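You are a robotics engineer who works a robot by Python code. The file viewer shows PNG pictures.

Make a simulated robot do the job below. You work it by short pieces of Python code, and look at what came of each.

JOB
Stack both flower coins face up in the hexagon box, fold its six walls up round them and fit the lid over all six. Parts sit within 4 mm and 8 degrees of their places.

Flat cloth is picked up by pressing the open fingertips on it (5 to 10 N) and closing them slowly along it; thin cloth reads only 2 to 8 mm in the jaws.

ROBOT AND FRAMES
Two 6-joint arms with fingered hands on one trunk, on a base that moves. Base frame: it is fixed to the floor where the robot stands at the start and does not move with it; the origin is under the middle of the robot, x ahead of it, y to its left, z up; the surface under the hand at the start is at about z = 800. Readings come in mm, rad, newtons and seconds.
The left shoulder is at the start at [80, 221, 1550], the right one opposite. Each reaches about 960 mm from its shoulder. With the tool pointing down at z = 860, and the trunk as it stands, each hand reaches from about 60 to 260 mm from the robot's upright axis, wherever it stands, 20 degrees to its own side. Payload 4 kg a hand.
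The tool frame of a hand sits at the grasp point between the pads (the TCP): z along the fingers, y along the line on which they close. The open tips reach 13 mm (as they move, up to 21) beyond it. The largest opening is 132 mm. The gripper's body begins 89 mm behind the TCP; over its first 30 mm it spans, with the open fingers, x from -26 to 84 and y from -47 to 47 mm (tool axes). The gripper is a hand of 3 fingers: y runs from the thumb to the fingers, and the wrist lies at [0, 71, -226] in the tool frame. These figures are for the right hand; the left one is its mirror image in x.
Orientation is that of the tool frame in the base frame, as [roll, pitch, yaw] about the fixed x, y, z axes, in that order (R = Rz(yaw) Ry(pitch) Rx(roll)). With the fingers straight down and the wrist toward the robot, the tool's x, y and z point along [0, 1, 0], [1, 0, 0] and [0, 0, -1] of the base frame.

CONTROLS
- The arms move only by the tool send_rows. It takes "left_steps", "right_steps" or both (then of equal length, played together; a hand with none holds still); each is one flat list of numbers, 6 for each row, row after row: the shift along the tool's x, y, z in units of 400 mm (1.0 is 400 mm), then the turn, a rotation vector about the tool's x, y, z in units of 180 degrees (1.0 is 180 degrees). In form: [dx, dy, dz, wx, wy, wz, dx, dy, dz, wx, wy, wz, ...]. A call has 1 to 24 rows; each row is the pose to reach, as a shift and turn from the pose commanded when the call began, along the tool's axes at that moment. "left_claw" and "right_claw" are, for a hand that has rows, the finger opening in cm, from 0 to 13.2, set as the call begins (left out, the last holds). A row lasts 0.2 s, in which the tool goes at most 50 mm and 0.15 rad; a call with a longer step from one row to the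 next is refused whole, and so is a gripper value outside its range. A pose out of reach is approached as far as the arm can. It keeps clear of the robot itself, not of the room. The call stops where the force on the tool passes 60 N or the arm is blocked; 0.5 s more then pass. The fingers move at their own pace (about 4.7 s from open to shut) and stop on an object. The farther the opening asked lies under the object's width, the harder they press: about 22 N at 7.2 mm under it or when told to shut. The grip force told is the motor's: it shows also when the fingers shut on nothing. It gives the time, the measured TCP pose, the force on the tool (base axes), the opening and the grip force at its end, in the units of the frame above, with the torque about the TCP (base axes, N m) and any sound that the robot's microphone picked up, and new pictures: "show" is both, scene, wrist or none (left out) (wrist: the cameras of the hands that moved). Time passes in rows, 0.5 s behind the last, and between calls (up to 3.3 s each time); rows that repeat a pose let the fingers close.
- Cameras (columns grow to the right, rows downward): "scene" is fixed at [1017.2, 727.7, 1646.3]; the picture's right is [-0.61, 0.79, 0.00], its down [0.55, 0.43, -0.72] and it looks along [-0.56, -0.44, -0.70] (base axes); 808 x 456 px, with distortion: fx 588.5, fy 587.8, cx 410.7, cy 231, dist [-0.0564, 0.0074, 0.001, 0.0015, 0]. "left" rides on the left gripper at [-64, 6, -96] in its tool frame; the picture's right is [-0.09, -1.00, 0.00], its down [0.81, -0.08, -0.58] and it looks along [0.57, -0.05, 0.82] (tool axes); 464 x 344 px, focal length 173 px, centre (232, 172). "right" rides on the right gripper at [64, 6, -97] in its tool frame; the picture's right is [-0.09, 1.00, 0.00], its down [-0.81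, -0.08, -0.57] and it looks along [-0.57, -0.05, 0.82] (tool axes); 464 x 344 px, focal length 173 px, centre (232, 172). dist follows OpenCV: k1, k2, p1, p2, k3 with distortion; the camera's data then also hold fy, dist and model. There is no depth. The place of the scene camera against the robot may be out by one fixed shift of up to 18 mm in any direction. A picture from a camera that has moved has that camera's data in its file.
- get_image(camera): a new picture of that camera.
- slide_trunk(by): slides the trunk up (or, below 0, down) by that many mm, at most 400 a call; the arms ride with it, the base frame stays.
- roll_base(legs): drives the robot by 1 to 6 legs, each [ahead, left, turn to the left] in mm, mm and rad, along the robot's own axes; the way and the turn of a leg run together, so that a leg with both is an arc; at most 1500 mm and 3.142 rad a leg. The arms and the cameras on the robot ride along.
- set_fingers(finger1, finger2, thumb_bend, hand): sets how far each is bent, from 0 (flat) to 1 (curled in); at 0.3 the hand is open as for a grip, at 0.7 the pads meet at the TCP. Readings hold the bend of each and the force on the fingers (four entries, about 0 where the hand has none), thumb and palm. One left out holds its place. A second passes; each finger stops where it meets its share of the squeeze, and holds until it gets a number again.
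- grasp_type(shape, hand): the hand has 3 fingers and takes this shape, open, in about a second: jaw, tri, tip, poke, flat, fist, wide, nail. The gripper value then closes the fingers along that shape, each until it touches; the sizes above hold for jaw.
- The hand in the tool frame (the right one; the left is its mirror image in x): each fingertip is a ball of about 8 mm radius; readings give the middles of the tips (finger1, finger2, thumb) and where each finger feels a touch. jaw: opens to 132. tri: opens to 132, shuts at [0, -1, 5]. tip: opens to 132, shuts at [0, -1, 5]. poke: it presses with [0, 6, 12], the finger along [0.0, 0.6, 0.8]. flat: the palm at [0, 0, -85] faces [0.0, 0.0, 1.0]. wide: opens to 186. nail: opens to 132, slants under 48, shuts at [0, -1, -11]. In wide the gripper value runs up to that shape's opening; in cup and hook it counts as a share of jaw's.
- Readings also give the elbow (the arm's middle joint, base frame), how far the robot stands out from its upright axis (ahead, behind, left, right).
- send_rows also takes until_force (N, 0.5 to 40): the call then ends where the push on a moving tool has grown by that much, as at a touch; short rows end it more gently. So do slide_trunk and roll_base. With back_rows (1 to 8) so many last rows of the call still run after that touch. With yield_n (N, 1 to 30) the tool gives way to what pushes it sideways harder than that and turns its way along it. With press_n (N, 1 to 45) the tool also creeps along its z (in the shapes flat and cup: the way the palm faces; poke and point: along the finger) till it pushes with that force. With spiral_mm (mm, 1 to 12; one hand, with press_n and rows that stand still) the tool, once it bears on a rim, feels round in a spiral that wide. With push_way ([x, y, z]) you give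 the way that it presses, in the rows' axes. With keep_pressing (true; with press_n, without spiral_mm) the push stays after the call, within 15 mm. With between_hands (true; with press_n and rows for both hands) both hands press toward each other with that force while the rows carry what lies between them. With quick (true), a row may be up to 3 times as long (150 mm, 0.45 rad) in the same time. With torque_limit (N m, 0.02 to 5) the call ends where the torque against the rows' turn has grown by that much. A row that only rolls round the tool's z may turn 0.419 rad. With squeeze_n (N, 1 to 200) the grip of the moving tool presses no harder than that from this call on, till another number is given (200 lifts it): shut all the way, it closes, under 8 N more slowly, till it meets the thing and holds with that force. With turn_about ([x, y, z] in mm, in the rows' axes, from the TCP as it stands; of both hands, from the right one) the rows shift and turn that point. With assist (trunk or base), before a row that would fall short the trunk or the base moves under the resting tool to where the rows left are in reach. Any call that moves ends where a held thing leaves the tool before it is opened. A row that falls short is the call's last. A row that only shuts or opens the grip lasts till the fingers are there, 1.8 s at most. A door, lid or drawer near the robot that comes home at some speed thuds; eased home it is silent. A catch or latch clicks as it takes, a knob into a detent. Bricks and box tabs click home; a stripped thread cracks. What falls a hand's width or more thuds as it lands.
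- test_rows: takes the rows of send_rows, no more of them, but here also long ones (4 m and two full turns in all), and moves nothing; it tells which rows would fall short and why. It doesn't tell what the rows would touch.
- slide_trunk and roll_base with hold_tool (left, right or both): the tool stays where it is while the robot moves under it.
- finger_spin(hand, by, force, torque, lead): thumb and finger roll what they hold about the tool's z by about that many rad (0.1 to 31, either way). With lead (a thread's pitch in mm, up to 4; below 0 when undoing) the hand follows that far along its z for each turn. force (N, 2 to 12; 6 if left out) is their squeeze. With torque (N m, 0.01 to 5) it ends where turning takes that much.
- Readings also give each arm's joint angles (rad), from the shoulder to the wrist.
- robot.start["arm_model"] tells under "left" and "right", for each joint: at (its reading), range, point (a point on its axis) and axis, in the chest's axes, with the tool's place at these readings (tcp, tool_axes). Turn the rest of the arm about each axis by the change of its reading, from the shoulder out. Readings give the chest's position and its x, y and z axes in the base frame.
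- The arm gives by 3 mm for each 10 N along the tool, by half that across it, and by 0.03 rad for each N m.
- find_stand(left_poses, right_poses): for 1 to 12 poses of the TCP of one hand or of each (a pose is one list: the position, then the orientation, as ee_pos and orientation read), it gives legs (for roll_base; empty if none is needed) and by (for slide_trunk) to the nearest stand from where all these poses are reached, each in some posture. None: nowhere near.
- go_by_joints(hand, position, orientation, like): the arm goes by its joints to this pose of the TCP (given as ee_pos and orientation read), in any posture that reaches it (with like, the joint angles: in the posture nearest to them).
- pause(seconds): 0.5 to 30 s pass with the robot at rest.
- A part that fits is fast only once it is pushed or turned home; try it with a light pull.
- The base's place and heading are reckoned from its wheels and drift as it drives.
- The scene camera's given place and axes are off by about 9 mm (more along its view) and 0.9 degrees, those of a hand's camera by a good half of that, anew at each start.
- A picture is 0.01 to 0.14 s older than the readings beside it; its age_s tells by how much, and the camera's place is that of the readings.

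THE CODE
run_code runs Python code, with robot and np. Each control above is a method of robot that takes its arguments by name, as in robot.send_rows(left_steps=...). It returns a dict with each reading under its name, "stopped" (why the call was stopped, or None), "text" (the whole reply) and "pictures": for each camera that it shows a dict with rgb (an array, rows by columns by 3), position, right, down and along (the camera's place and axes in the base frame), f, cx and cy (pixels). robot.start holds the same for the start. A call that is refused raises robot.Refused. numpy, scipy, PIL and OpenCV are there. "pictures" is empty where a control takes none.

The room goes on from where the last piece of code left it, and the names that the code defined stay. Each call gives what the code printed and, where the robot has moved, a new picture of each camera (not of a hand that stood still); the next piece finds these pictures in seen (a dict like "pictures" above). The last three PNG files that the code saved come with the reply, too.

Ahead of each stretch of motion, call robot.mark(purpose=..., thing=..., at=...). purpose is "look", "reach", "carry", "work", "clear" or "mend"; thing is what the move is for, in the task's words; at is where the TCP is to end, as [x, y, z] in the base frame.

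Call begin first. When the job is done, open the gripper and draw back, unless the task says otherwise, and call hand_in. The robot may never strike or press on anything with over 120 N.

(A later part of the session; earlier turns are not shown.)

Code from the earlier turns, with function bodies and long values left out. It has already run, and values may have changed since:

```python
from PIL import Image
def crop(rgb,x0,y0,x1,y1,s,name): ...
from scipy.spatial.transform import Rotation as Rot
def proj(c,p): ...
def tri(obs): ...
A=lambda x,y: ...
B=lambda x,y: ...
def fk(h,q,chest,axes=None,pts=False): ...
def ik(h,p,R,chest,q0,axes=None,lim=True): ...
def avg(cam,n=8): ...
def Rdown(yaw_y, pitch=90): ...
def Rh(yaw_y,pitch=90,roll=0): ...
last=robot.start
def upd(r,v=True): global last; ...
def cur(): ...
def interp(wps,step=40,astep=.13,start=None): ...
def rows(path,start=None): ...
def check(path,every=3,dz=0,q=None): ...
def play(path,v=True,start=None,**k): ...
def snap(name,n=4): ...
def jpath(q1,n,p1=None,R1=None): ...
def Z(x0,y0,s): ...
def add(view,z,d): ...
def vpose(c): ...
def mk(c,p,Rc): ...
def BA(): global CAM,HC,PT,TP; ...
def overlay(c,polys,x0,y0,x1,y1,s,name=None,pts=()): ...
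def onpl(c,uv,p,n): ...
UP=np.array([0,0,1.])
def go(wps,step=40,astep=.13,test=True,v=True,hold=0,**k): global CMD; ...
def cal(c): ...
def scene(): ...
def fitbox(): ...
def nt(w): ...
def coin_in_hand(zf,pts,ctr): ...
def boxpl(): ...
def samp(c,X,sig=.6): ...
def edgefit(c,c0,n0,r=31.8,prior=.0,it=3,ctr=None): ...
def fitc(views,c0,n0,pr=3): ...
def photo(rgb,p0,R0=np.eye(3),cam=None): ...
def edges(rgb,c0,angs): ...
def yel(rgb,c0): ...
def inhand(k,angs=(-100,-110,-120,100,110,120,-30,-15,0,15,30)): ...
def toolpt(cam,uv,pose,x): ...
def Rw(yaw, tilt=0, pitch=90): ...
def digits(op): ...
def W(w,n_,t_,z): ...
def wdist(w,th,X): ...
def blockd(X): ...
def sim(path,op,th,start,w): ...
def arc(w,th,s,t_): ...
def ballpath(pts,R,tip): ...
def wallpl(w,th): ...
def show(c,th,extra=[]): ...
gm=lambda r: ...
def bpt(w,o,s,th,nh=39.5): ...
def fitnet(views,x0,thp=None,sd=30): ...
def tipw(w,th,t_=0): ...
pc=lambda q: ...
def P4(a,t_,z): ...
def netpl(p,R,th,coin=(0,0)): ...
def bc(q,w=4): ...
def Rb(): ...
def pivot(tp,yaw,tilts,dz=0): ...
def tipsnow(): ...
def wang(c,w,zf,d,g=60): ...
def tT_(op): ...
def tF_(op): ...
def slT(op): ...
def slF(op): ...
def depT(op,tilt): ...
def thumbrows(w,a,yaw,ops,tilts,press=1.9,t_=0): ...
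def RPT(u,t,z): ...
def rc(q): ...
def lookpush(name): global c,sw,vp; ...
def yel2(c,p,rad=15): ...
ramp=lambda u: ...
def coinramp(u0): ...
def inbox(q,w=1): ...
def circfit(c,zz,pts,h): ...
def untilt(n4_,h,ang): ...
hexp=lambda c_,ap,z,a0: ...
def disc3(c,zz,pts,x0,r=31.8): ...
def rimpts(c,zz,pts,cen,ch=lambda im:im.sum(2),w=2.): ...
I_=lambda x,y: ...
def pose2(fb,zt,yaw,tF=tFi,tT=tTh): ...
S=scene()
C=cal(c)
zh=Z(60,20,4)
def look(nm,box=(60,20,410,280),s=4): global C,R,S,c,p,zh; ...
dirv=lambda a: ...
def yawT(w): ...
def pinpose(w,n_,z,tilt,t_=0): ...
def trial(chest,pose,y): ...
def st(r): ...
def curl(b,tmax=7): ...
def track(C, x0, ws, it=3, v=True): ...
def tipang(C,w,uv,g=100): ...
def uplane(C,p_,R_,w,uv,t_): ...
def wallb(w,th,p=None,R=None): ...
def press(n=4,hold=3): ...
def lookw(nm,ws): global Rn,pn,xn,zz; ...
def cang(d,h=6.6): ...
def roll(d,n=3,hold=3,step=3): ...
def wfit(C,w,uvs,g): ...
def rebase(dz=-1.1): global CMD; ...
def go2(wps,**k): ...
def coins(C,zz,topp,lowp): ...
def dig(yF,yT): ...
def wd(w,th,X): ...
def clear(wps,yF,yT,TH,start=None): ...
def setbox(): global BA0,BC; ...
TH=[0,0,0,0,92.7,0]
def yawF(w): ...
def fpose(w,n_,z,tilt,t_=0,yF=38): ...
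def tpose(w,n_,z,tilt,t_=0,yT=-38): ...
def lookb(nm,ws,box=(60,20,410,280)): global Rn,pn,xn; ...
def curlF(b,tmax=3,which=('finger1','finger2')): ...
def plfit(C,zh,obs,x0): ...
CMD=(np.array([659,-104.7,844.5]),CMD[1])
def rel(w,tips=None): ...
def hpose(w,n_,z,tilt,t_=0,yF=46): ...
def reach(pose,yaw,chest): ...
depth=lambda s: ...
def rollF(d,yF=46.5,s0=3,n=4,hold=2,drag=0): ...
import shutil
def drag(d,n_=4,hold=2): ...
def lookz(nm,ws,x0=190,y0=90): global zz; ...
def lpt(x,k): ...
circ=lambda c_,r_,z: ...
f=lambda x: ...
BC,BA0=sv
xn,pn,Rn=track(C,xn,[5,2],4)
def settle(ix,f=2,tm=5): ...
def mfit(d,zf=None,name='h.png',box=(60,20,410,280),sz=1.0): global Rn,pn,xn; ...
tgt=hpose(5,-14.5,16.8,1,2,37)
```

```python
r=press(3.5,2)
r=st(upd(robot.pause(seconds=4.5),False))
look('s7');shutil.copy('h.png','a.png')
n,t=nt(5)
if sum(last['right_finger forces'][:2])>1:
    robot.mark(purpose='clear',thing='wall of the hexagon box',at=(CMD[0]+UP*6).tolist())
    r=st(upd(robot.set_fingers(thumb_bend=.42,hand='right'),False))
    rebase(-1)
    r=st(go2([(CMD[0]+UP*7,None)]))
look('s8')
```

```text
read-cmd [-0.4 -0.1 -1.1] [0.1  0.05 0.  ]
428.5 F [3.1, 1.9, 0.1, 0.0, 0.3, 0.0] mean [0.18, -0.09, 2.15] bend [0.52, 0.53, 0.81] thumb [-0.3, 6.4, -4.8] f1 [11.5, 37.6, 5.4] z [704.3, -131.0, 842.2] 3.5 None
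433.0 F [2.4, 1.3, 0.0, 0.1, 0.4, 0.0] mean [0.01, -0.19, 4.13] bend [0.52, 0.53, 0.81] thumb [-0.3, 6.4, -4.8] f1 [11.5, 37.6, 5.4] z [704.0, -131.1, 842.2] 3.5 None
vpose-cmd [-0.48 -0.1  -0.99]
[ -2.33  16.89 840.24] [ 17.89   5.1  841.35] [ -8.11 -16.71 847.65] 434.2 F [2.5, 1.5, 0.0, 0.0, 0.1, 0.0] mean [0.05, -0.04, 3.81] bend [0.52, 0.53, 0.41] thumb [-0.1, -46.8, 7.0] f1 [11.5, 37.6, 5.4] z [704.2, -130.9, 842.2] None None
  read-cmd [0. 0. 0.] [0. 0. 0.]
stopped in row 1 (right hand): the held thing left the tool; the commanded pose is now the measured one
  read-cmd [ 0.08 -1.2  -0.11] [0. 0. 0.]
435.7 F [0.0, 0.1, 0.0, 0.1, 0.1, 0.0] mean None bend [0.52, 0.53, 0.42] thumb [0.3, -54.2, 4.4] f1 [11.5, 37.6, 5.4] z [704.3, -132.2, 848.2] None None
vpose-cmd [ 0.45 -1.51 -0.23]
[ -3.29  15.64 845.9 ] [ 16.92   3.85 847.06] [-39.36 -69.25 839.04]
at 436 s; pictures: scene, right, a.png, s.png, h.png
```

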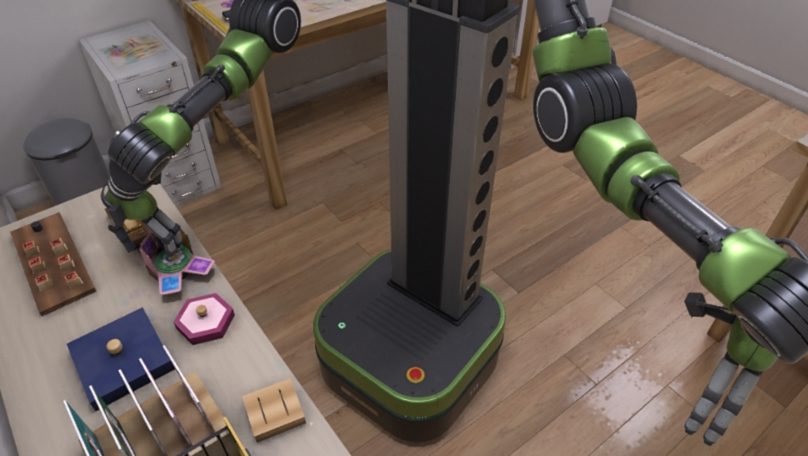

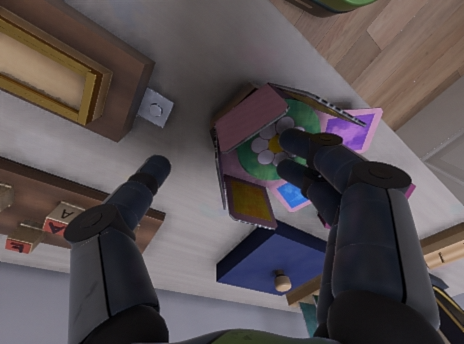

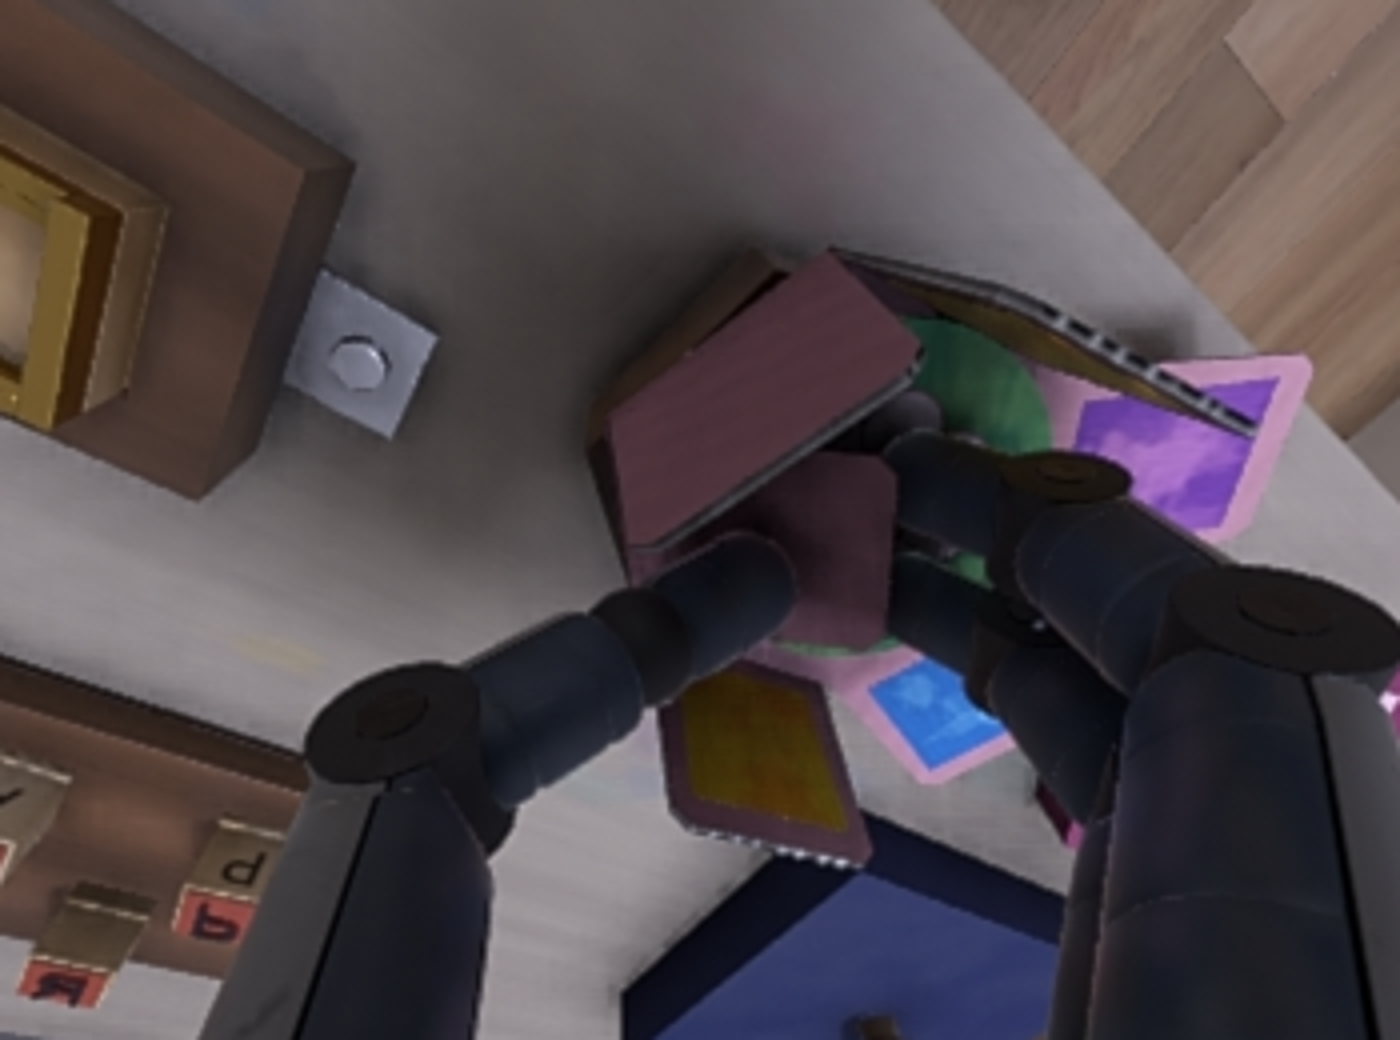

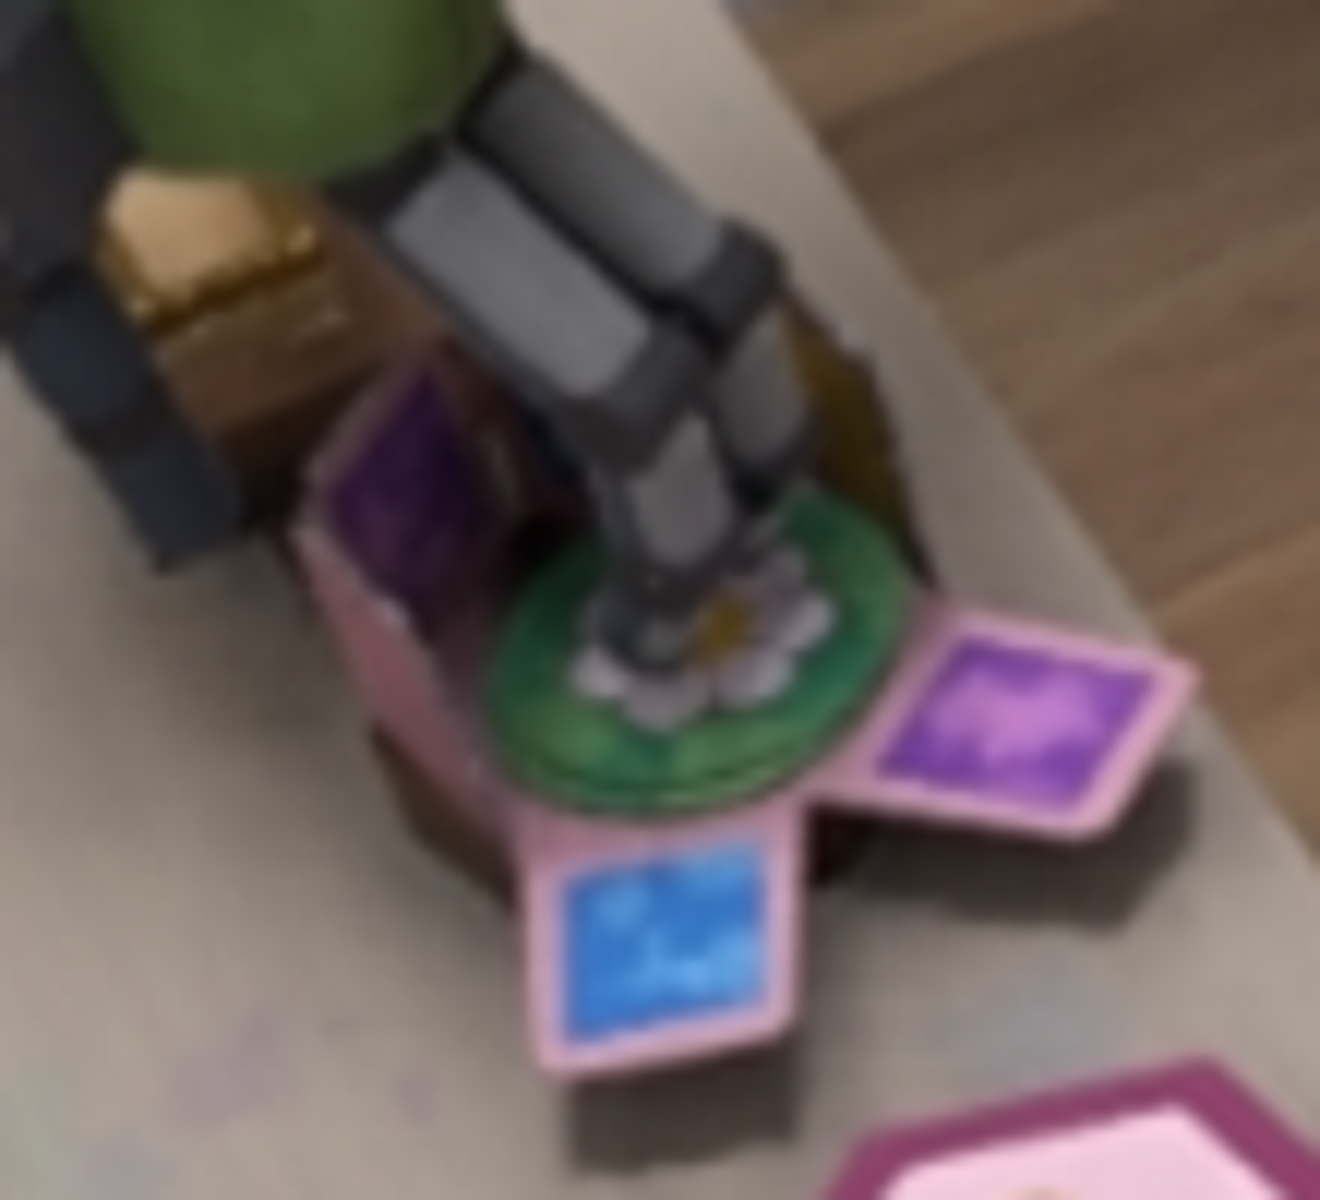

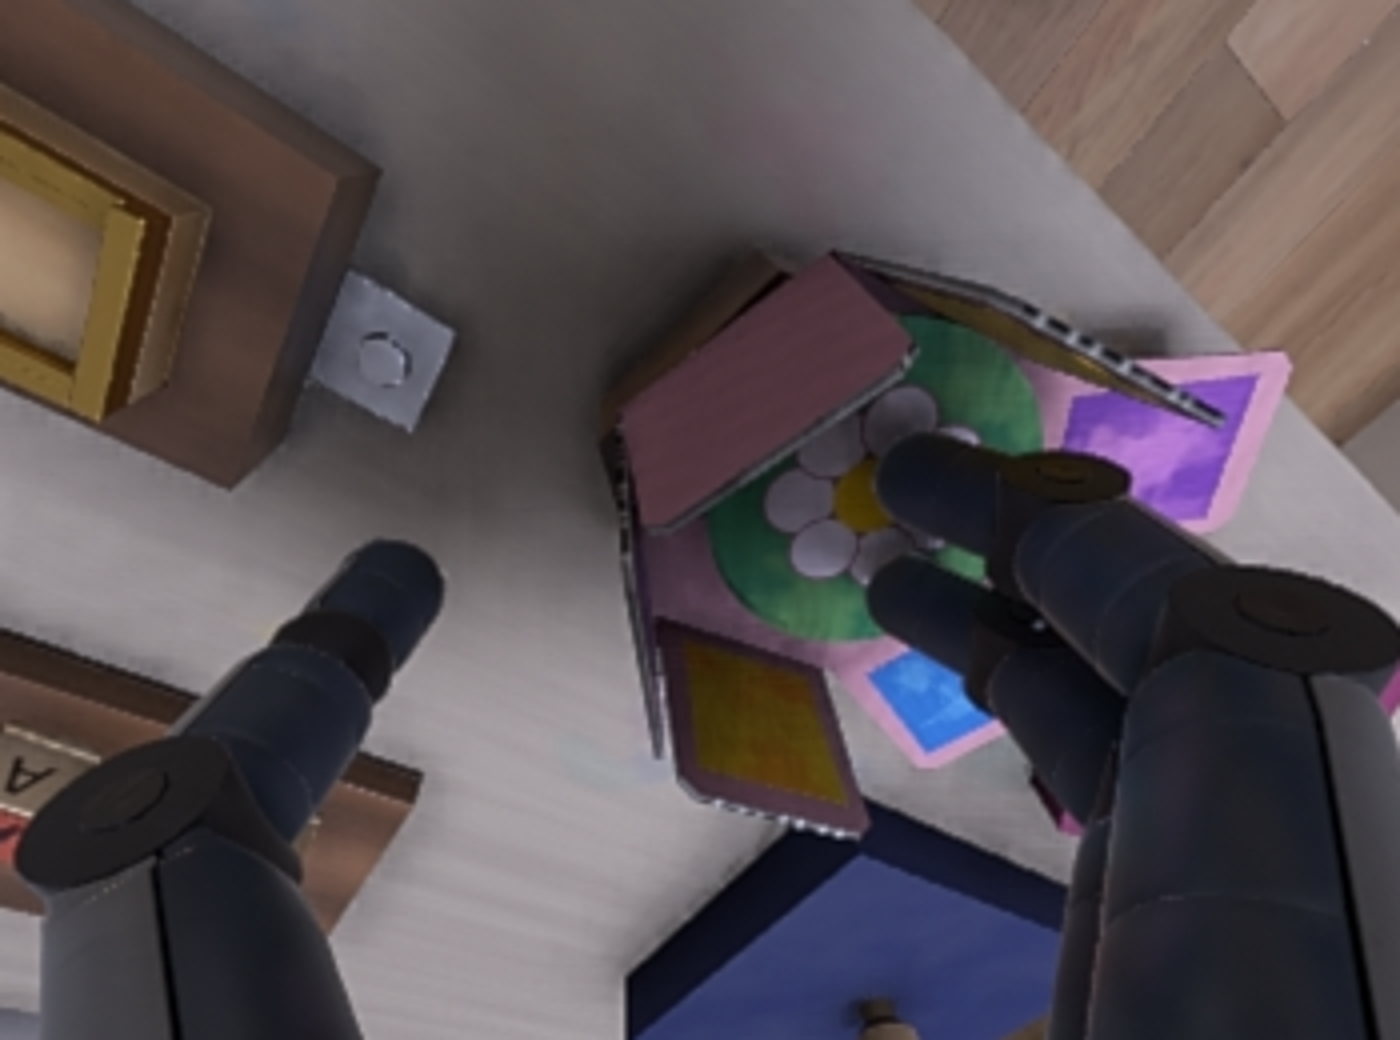

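```python
xn[11]=90
mfit({(4,0):(620,417),(4,5):(830,253),(4,1):(645,531),(4,4):(915,347),(0,4):(680,783),(0,1):(868,826),(5,1):(659,758),(3,4):(1222,424),(2,1,1):(1259,372),(2,1,-1):(1207,518),(2,0,1):(1074,397),(1,0,-1):(868,673),(1,1,-1):(925,755)},name='a.png')
xn[7]=xn[8]=0;TH=list(xn[6:12]);print(circfit(C,zh,[(930,317),(1010,355),(1042,430),(710,540),(745,605),(830,641)],6))
setbox();BC[2]=pn[2];rebase(0)
def vp(n_,t_,z): R_=Rw(yawF(2)-12,0);return W(2,n_,t_,BC[2]+z)-R_@np.array([0,62,5.]),R_
w0=vp(38,-5,20);w1=vp(49,-5.3,19);w2=vp(49,-5.3,10.5)
clear([w0],50,-58,TH);clear([w1,w2,vp(32,-5.3,8.8)],62,-63,TH,w0)
robot.mark(purpose='reach',thing='flower coins',at=w2[0].tolist())
r=st(go([w0+(3,),w1+(2,),w2+(4,)],v=False,right_claw=10.8))
lookb('s9',[1,2]);rel(2)
```

```text
box [ 694.13 -107.76  825.59   14.7 ] walls [88.65  0.97  0.82 84.38 91.02 89.43] res [ 0.3 -0.2  0.2  0.5  0.2  0.2  0.1 -0.4 -0.4 -0.5  0.1  0.3  0.1  0.7  0.   0.   0.3  0.3 -0.1 -0.4 -0.7 -0.2 -0.6 -0.   0.5 -0.2]
(array([2.35, 7.07]), array([1.24, 1.  , 0.06, 0.03, 0.78, 1.53]))
0 walls [29.5 15.9 13.7  5.7 30.1 32.6] block 23 table 30.9 coin 6.0
0 walls [38.  12.2 10.9  9.5 28.4 24.5] block 20 table 35.9 coin 5.2
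1 walls [43.2  6.5  2.4 13.4 27.7 23.8] block 21 table 27.4 coin 29.1
2 walls [29.3  2.5  1.   7.6 29.6 25.7] block 9 table 25.7 coin -5.2
  read-cmd [-0.62 -0.7   1.91] [-0.03 -0.01  0.18]
438.5 F [0.1, 0.0, 0.0, 0.1, 0.0, 0.0] mean None bend [0.37, 0.37, 0.37] thumb [0.2, -63.1, 3.7] f1 [12.2, 62.2, 5.6] z [691.4, -122.2, 843.0] None None
vpose-cmd [-1.72 -0.68  1.97]
[ 18.46  49.18 837.42] [ 36.02  32.5  836.79] [-56.22 -52.15 839.42] box [ 694.04 -108.61  827.57] rot [-0.05  0.07 14.75] n 49 mad 0.07
tip [12.2 62.2  5.6] [52.57  8.13  9.87]
tip [-12.   61.5   6.2] [ 46.88 -15.41   9.27]
tip [  0.2 -63.1   3.7] [-72.51  22.26  11.78]
at 438 s; pictures: scene, right, a.png, s.png, h.png
```

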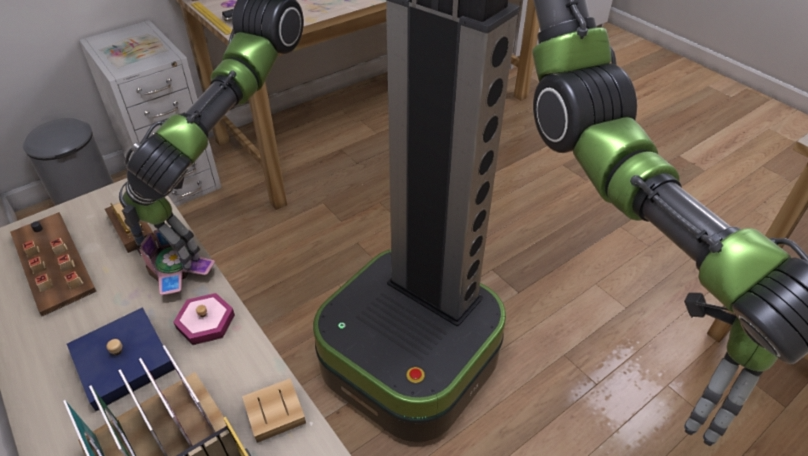

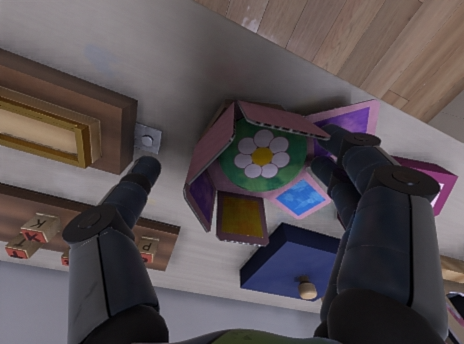

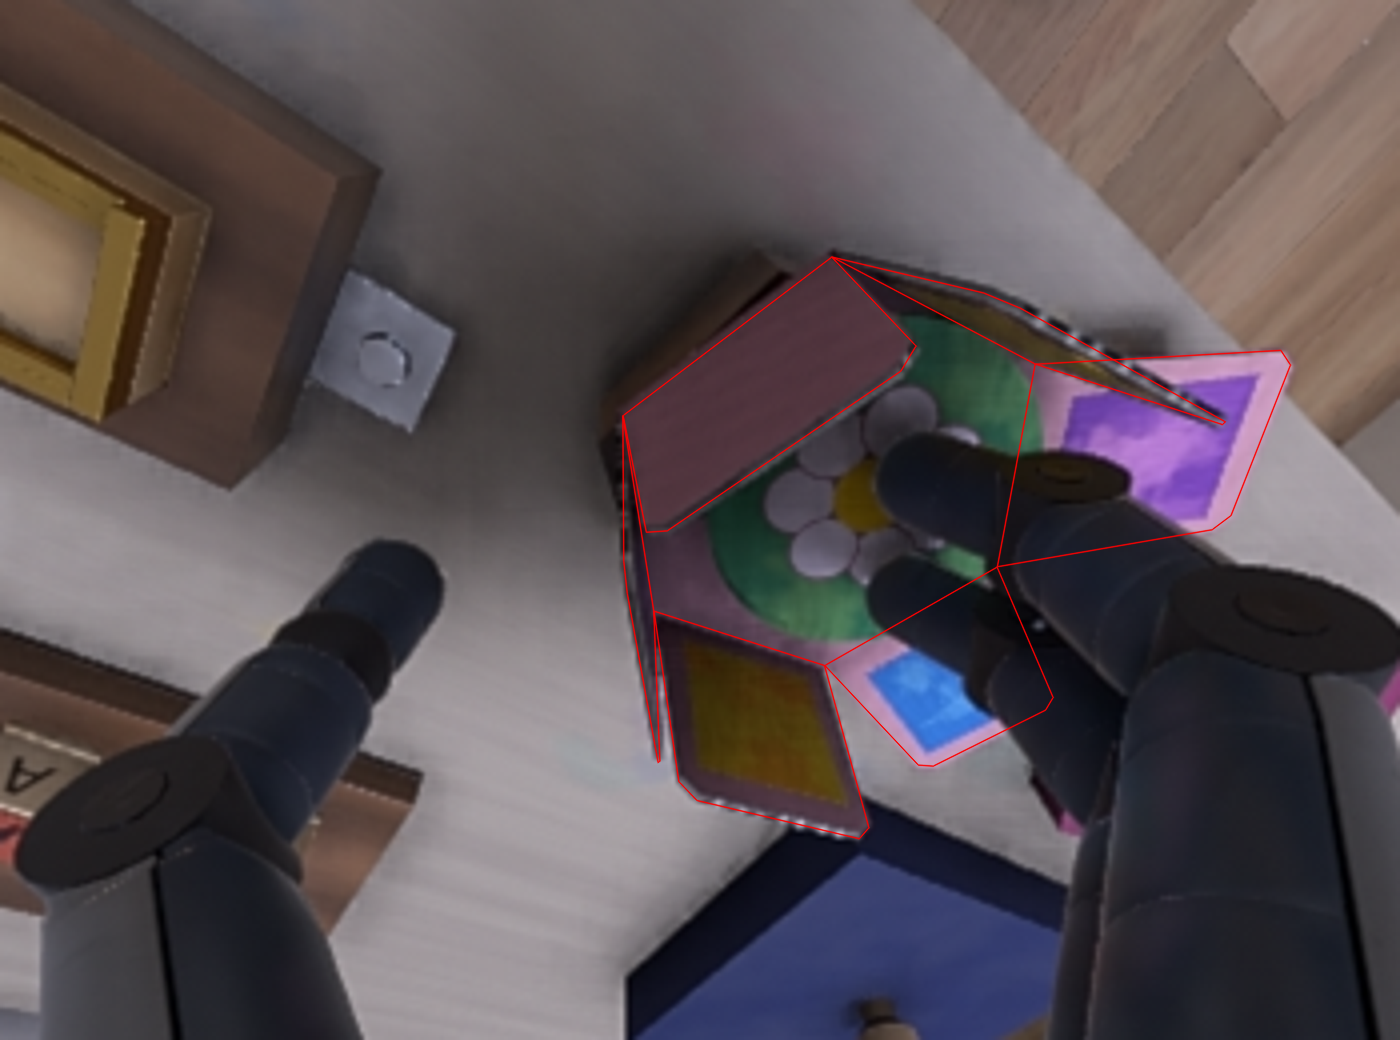

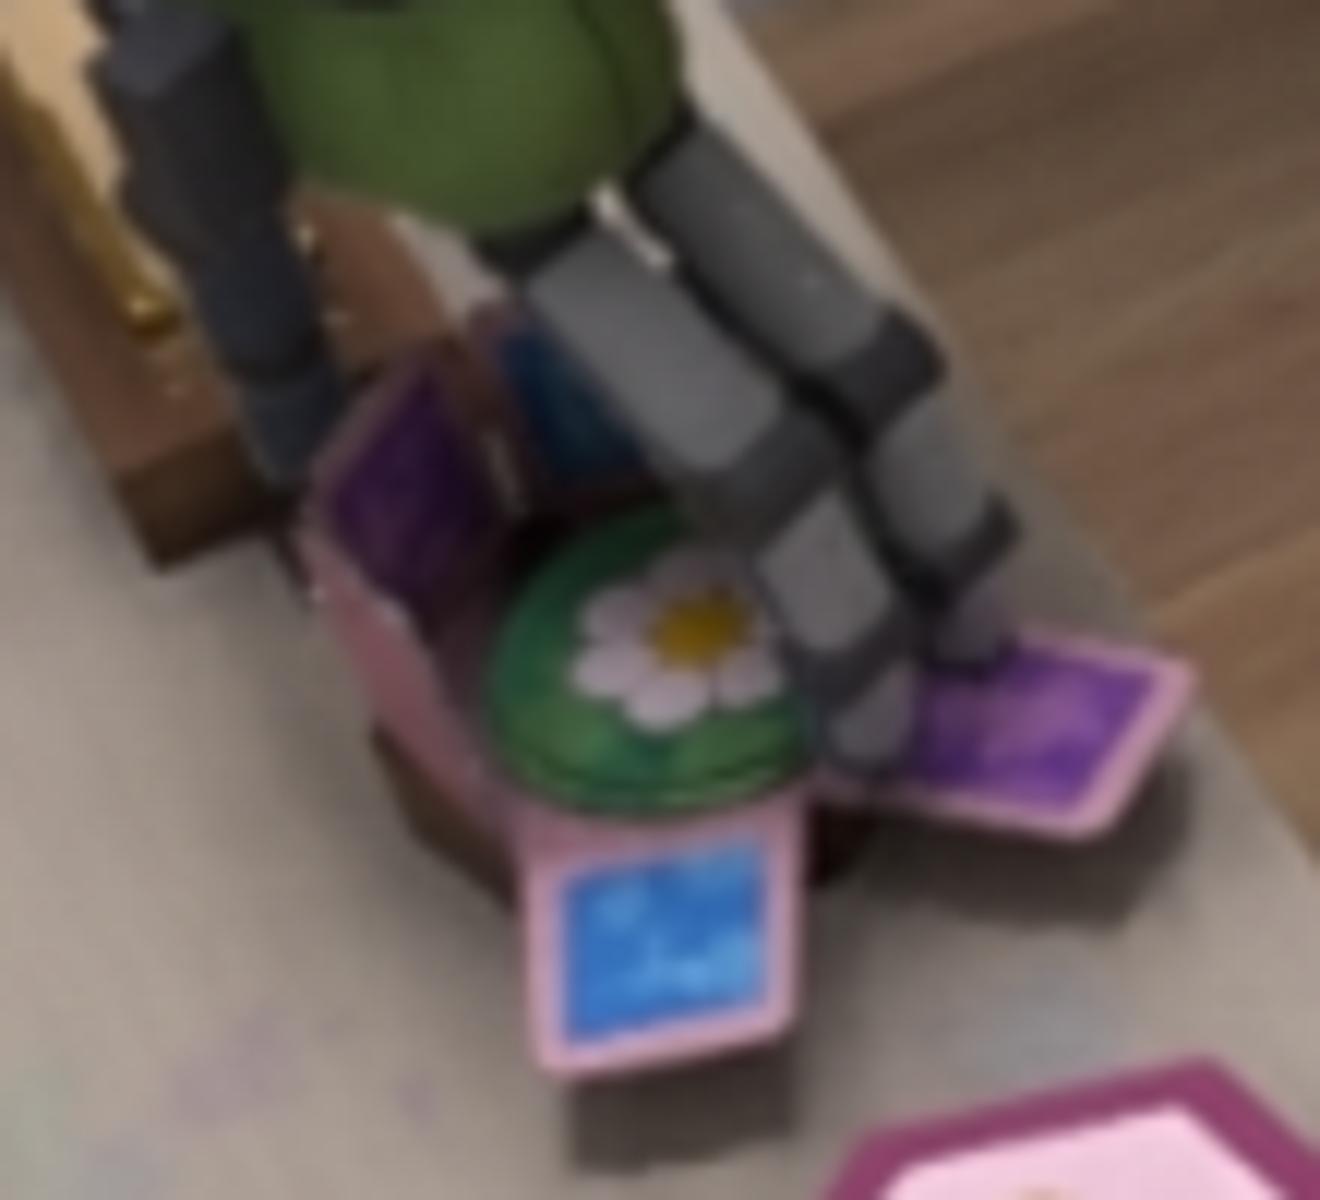

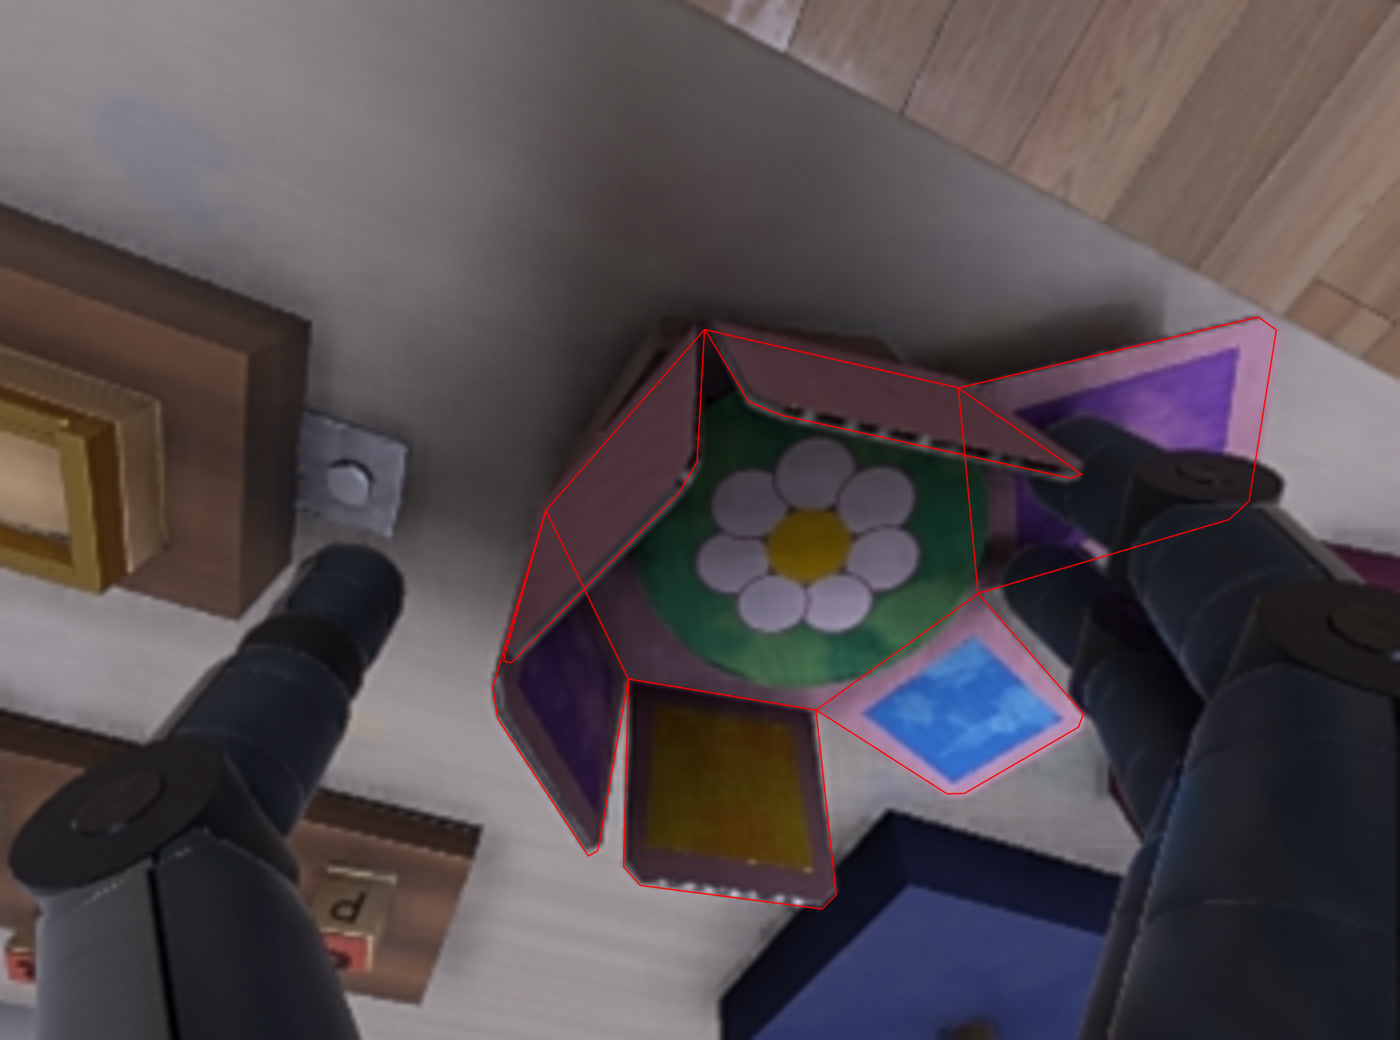

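```python
flower=lambda uv,w,zf=None:inbox(onpl(C,(zf or zh)(*uv),pn+Rn[:,2]*6.3,Rn[:,2]),w)
print(flower((808,545),2))
setbox();n,t=nt(2)
a=CMD[0]-n*3-t*1.7-UP*1.5;b=a-n*12.5
robot.mark(purpose='work',thing='flower coins',at=b.tolist())
r=st(go([(a,None,2),(b,None,2.1)],v=False))
lookb('t0',[1,2]);rel(2)
```

```text
[7.35 3.74 6.3 ]
  read-cmd [-2.37 -1.69  0.81] [0.09 0.02 0.07]
440.4 F [0.1, 0.1, 0.0, 0.0, 0.0, 0.1] mean None bend [0.37, 0.37, 0.37] thumb [0.2, -63.1, 3.7] f1 [12.2, 62.2, 5.6] z [697.6, -136.6, 840.4] None None
vpose-cmd [-1.82 -0.7   0.85]
[ 12.96  35.35 834.84] [ 31.15  18.19 835.13] [-61.91 -65.83 836.75] box [ 693.03 -108.4   826.98] rot [-0.13 -0.04 14.57] n 42 mad 0.04
tip [12.2 62.2  5.6] [36.45  5.73  7.94]
tip [-12.8  61.6   5.3] [ 30.76 -18.62   8.22]
tip [  0.2 -63.1   3.7] [-88.66  19.59   9.57]
at 440 s; pictures: scene, right, s.png, h.png
```

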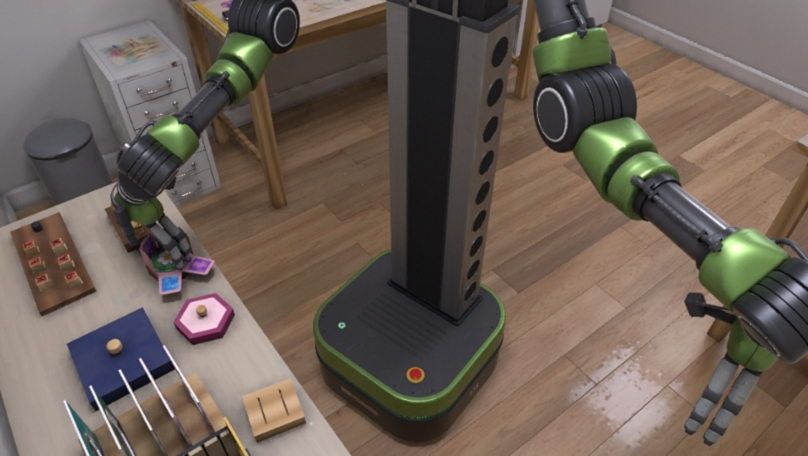

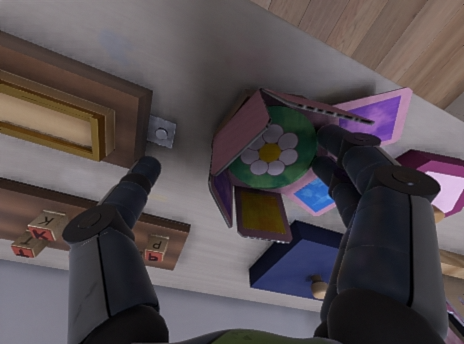

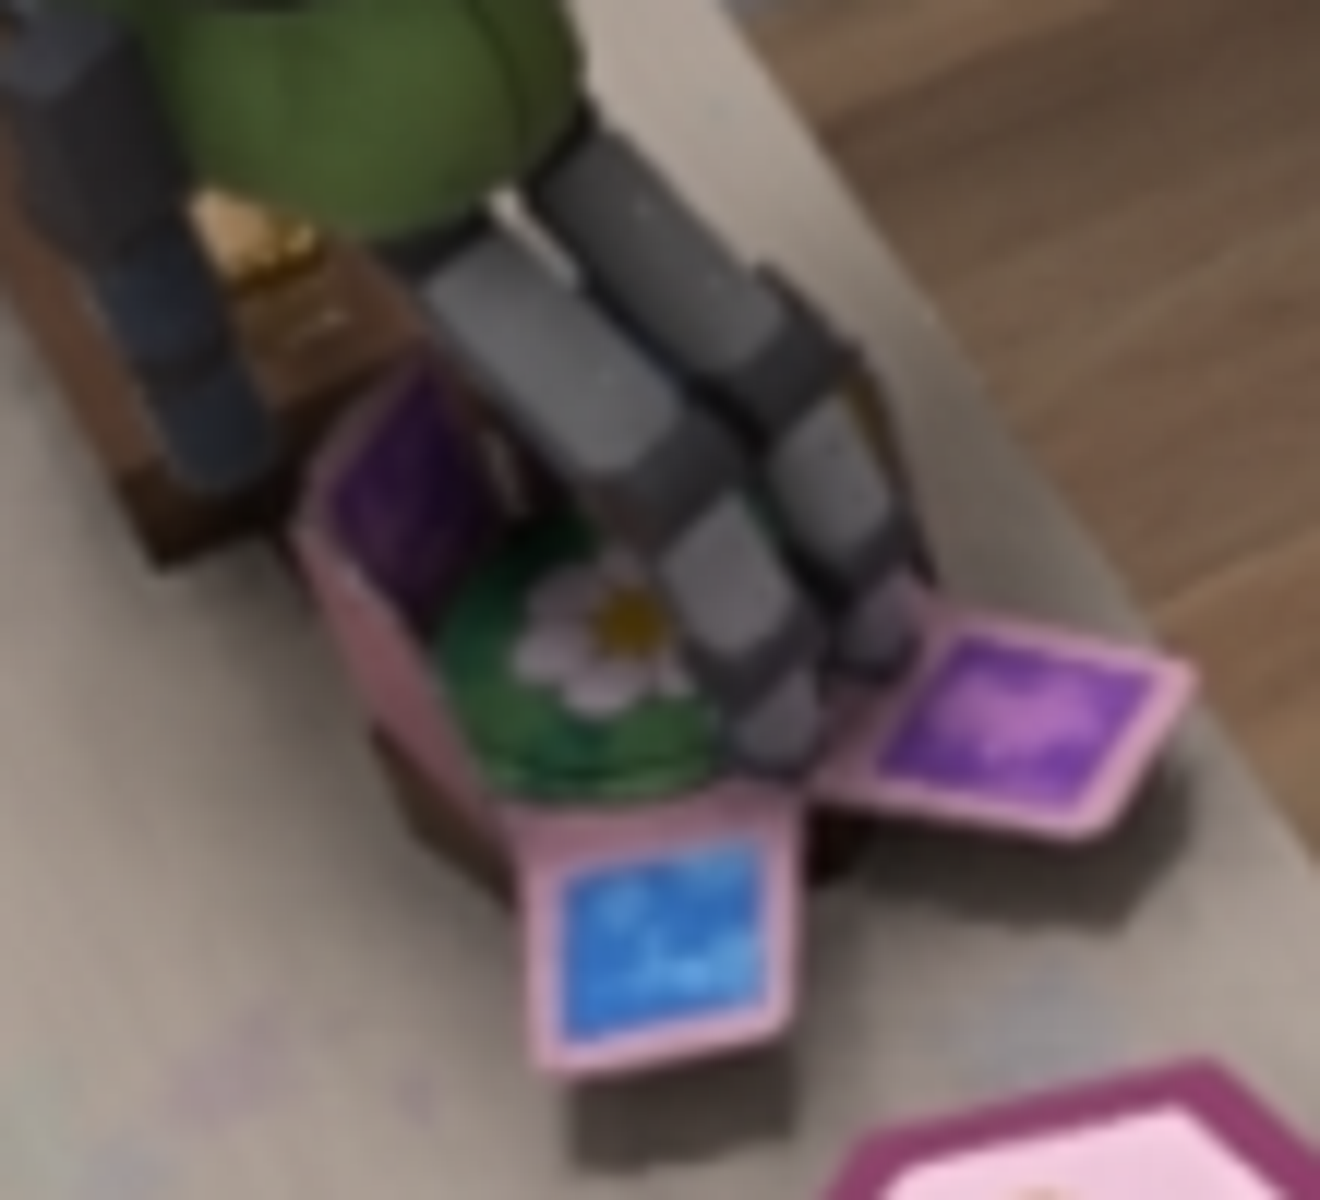

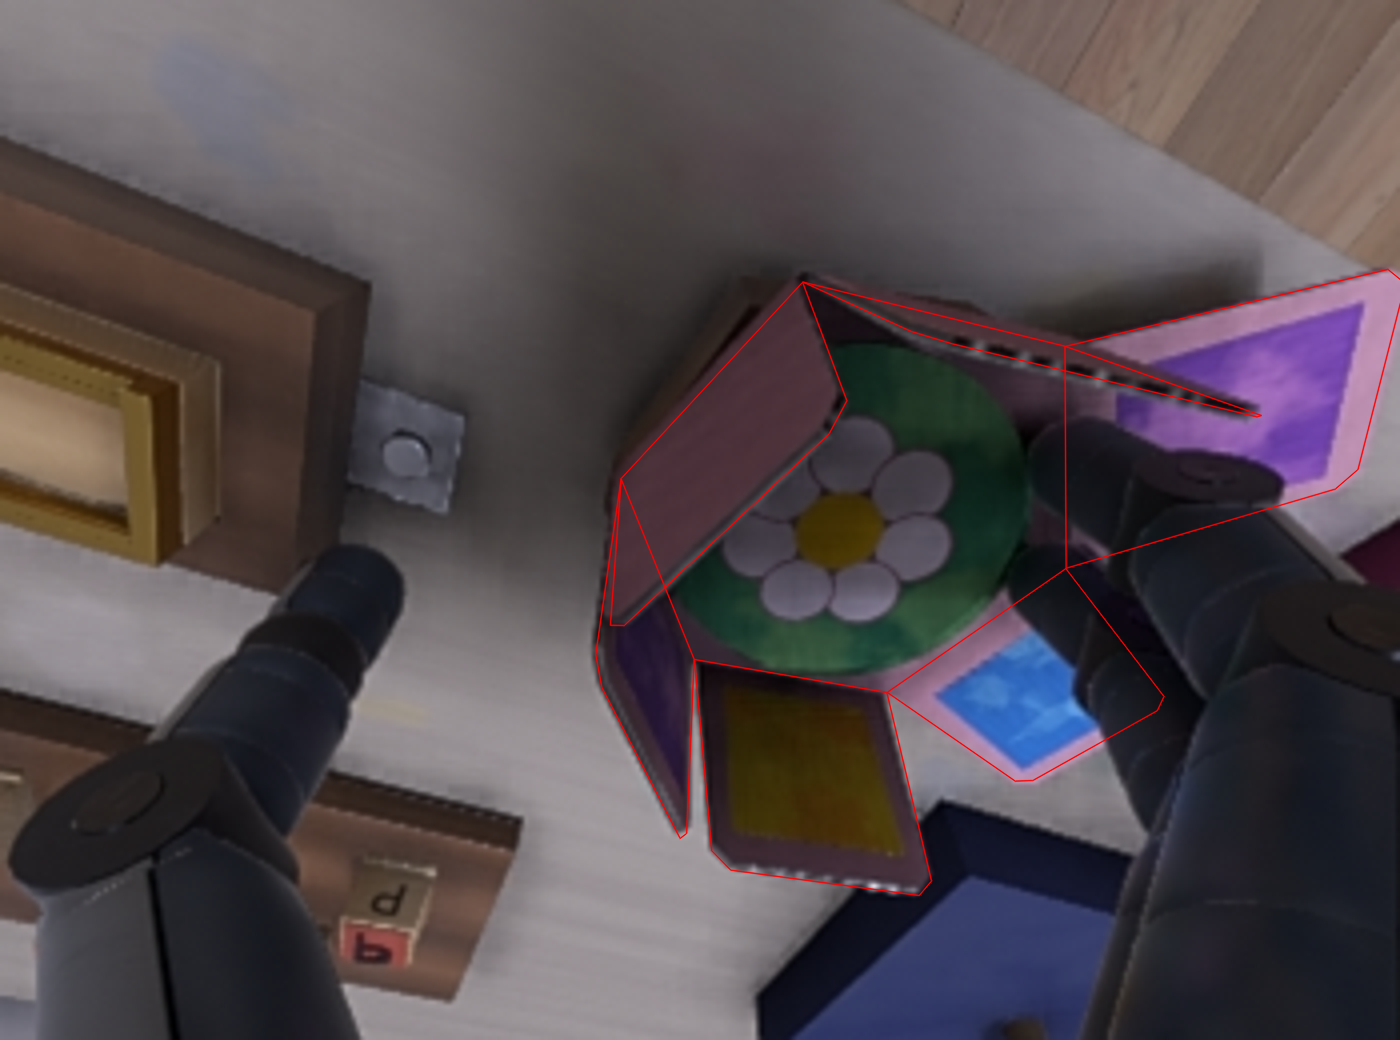

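```python
print(flower((839,530),2))
a=circfit(C,zh,[(870,343),(960,372),(1020,440),(1026,520),(990,606),(915,660),(810,673),(725,645),(678,602)],6);print(a)
g=(C['rgb'][95:205,205:335]/255.)**.55*255
Image.fromarray(g.astype(np.uint8)).resize((1300,1100),Image.BICUBIC).save('a.png')
cs=lambda n_,t_,z:[pn+Rn@Rot.from_euler('z',120,degrees=True).apply([n_+31.8*np.cos(u),t_+31.8*np.sin(u),z]) for u in np.linspace(0,6.283,40)]
Sg=dict(S);Sg['rgb']=((avg('scene',10)['rgb']/255.)**.7*255).astype(np.uint8)
crop(Sg['rgb'],135,228,205,288,18,'b.png')
overlay(Sg,[wallb(w,xn[6+w]) for w in range(6)]+[cs(0,0,3)],135,228,205,288,18,'c.png');
```

```text
[-2.99  3.8   6.3 ]
(array([-2.71, -1.06]), array([ 1.21,  0.1 , -0.28, -0.69,  0.9 ,  1.11, -0.42, -0.25,  0.79]))
at 440 s; pictures: a.png, b.png, c.png
```

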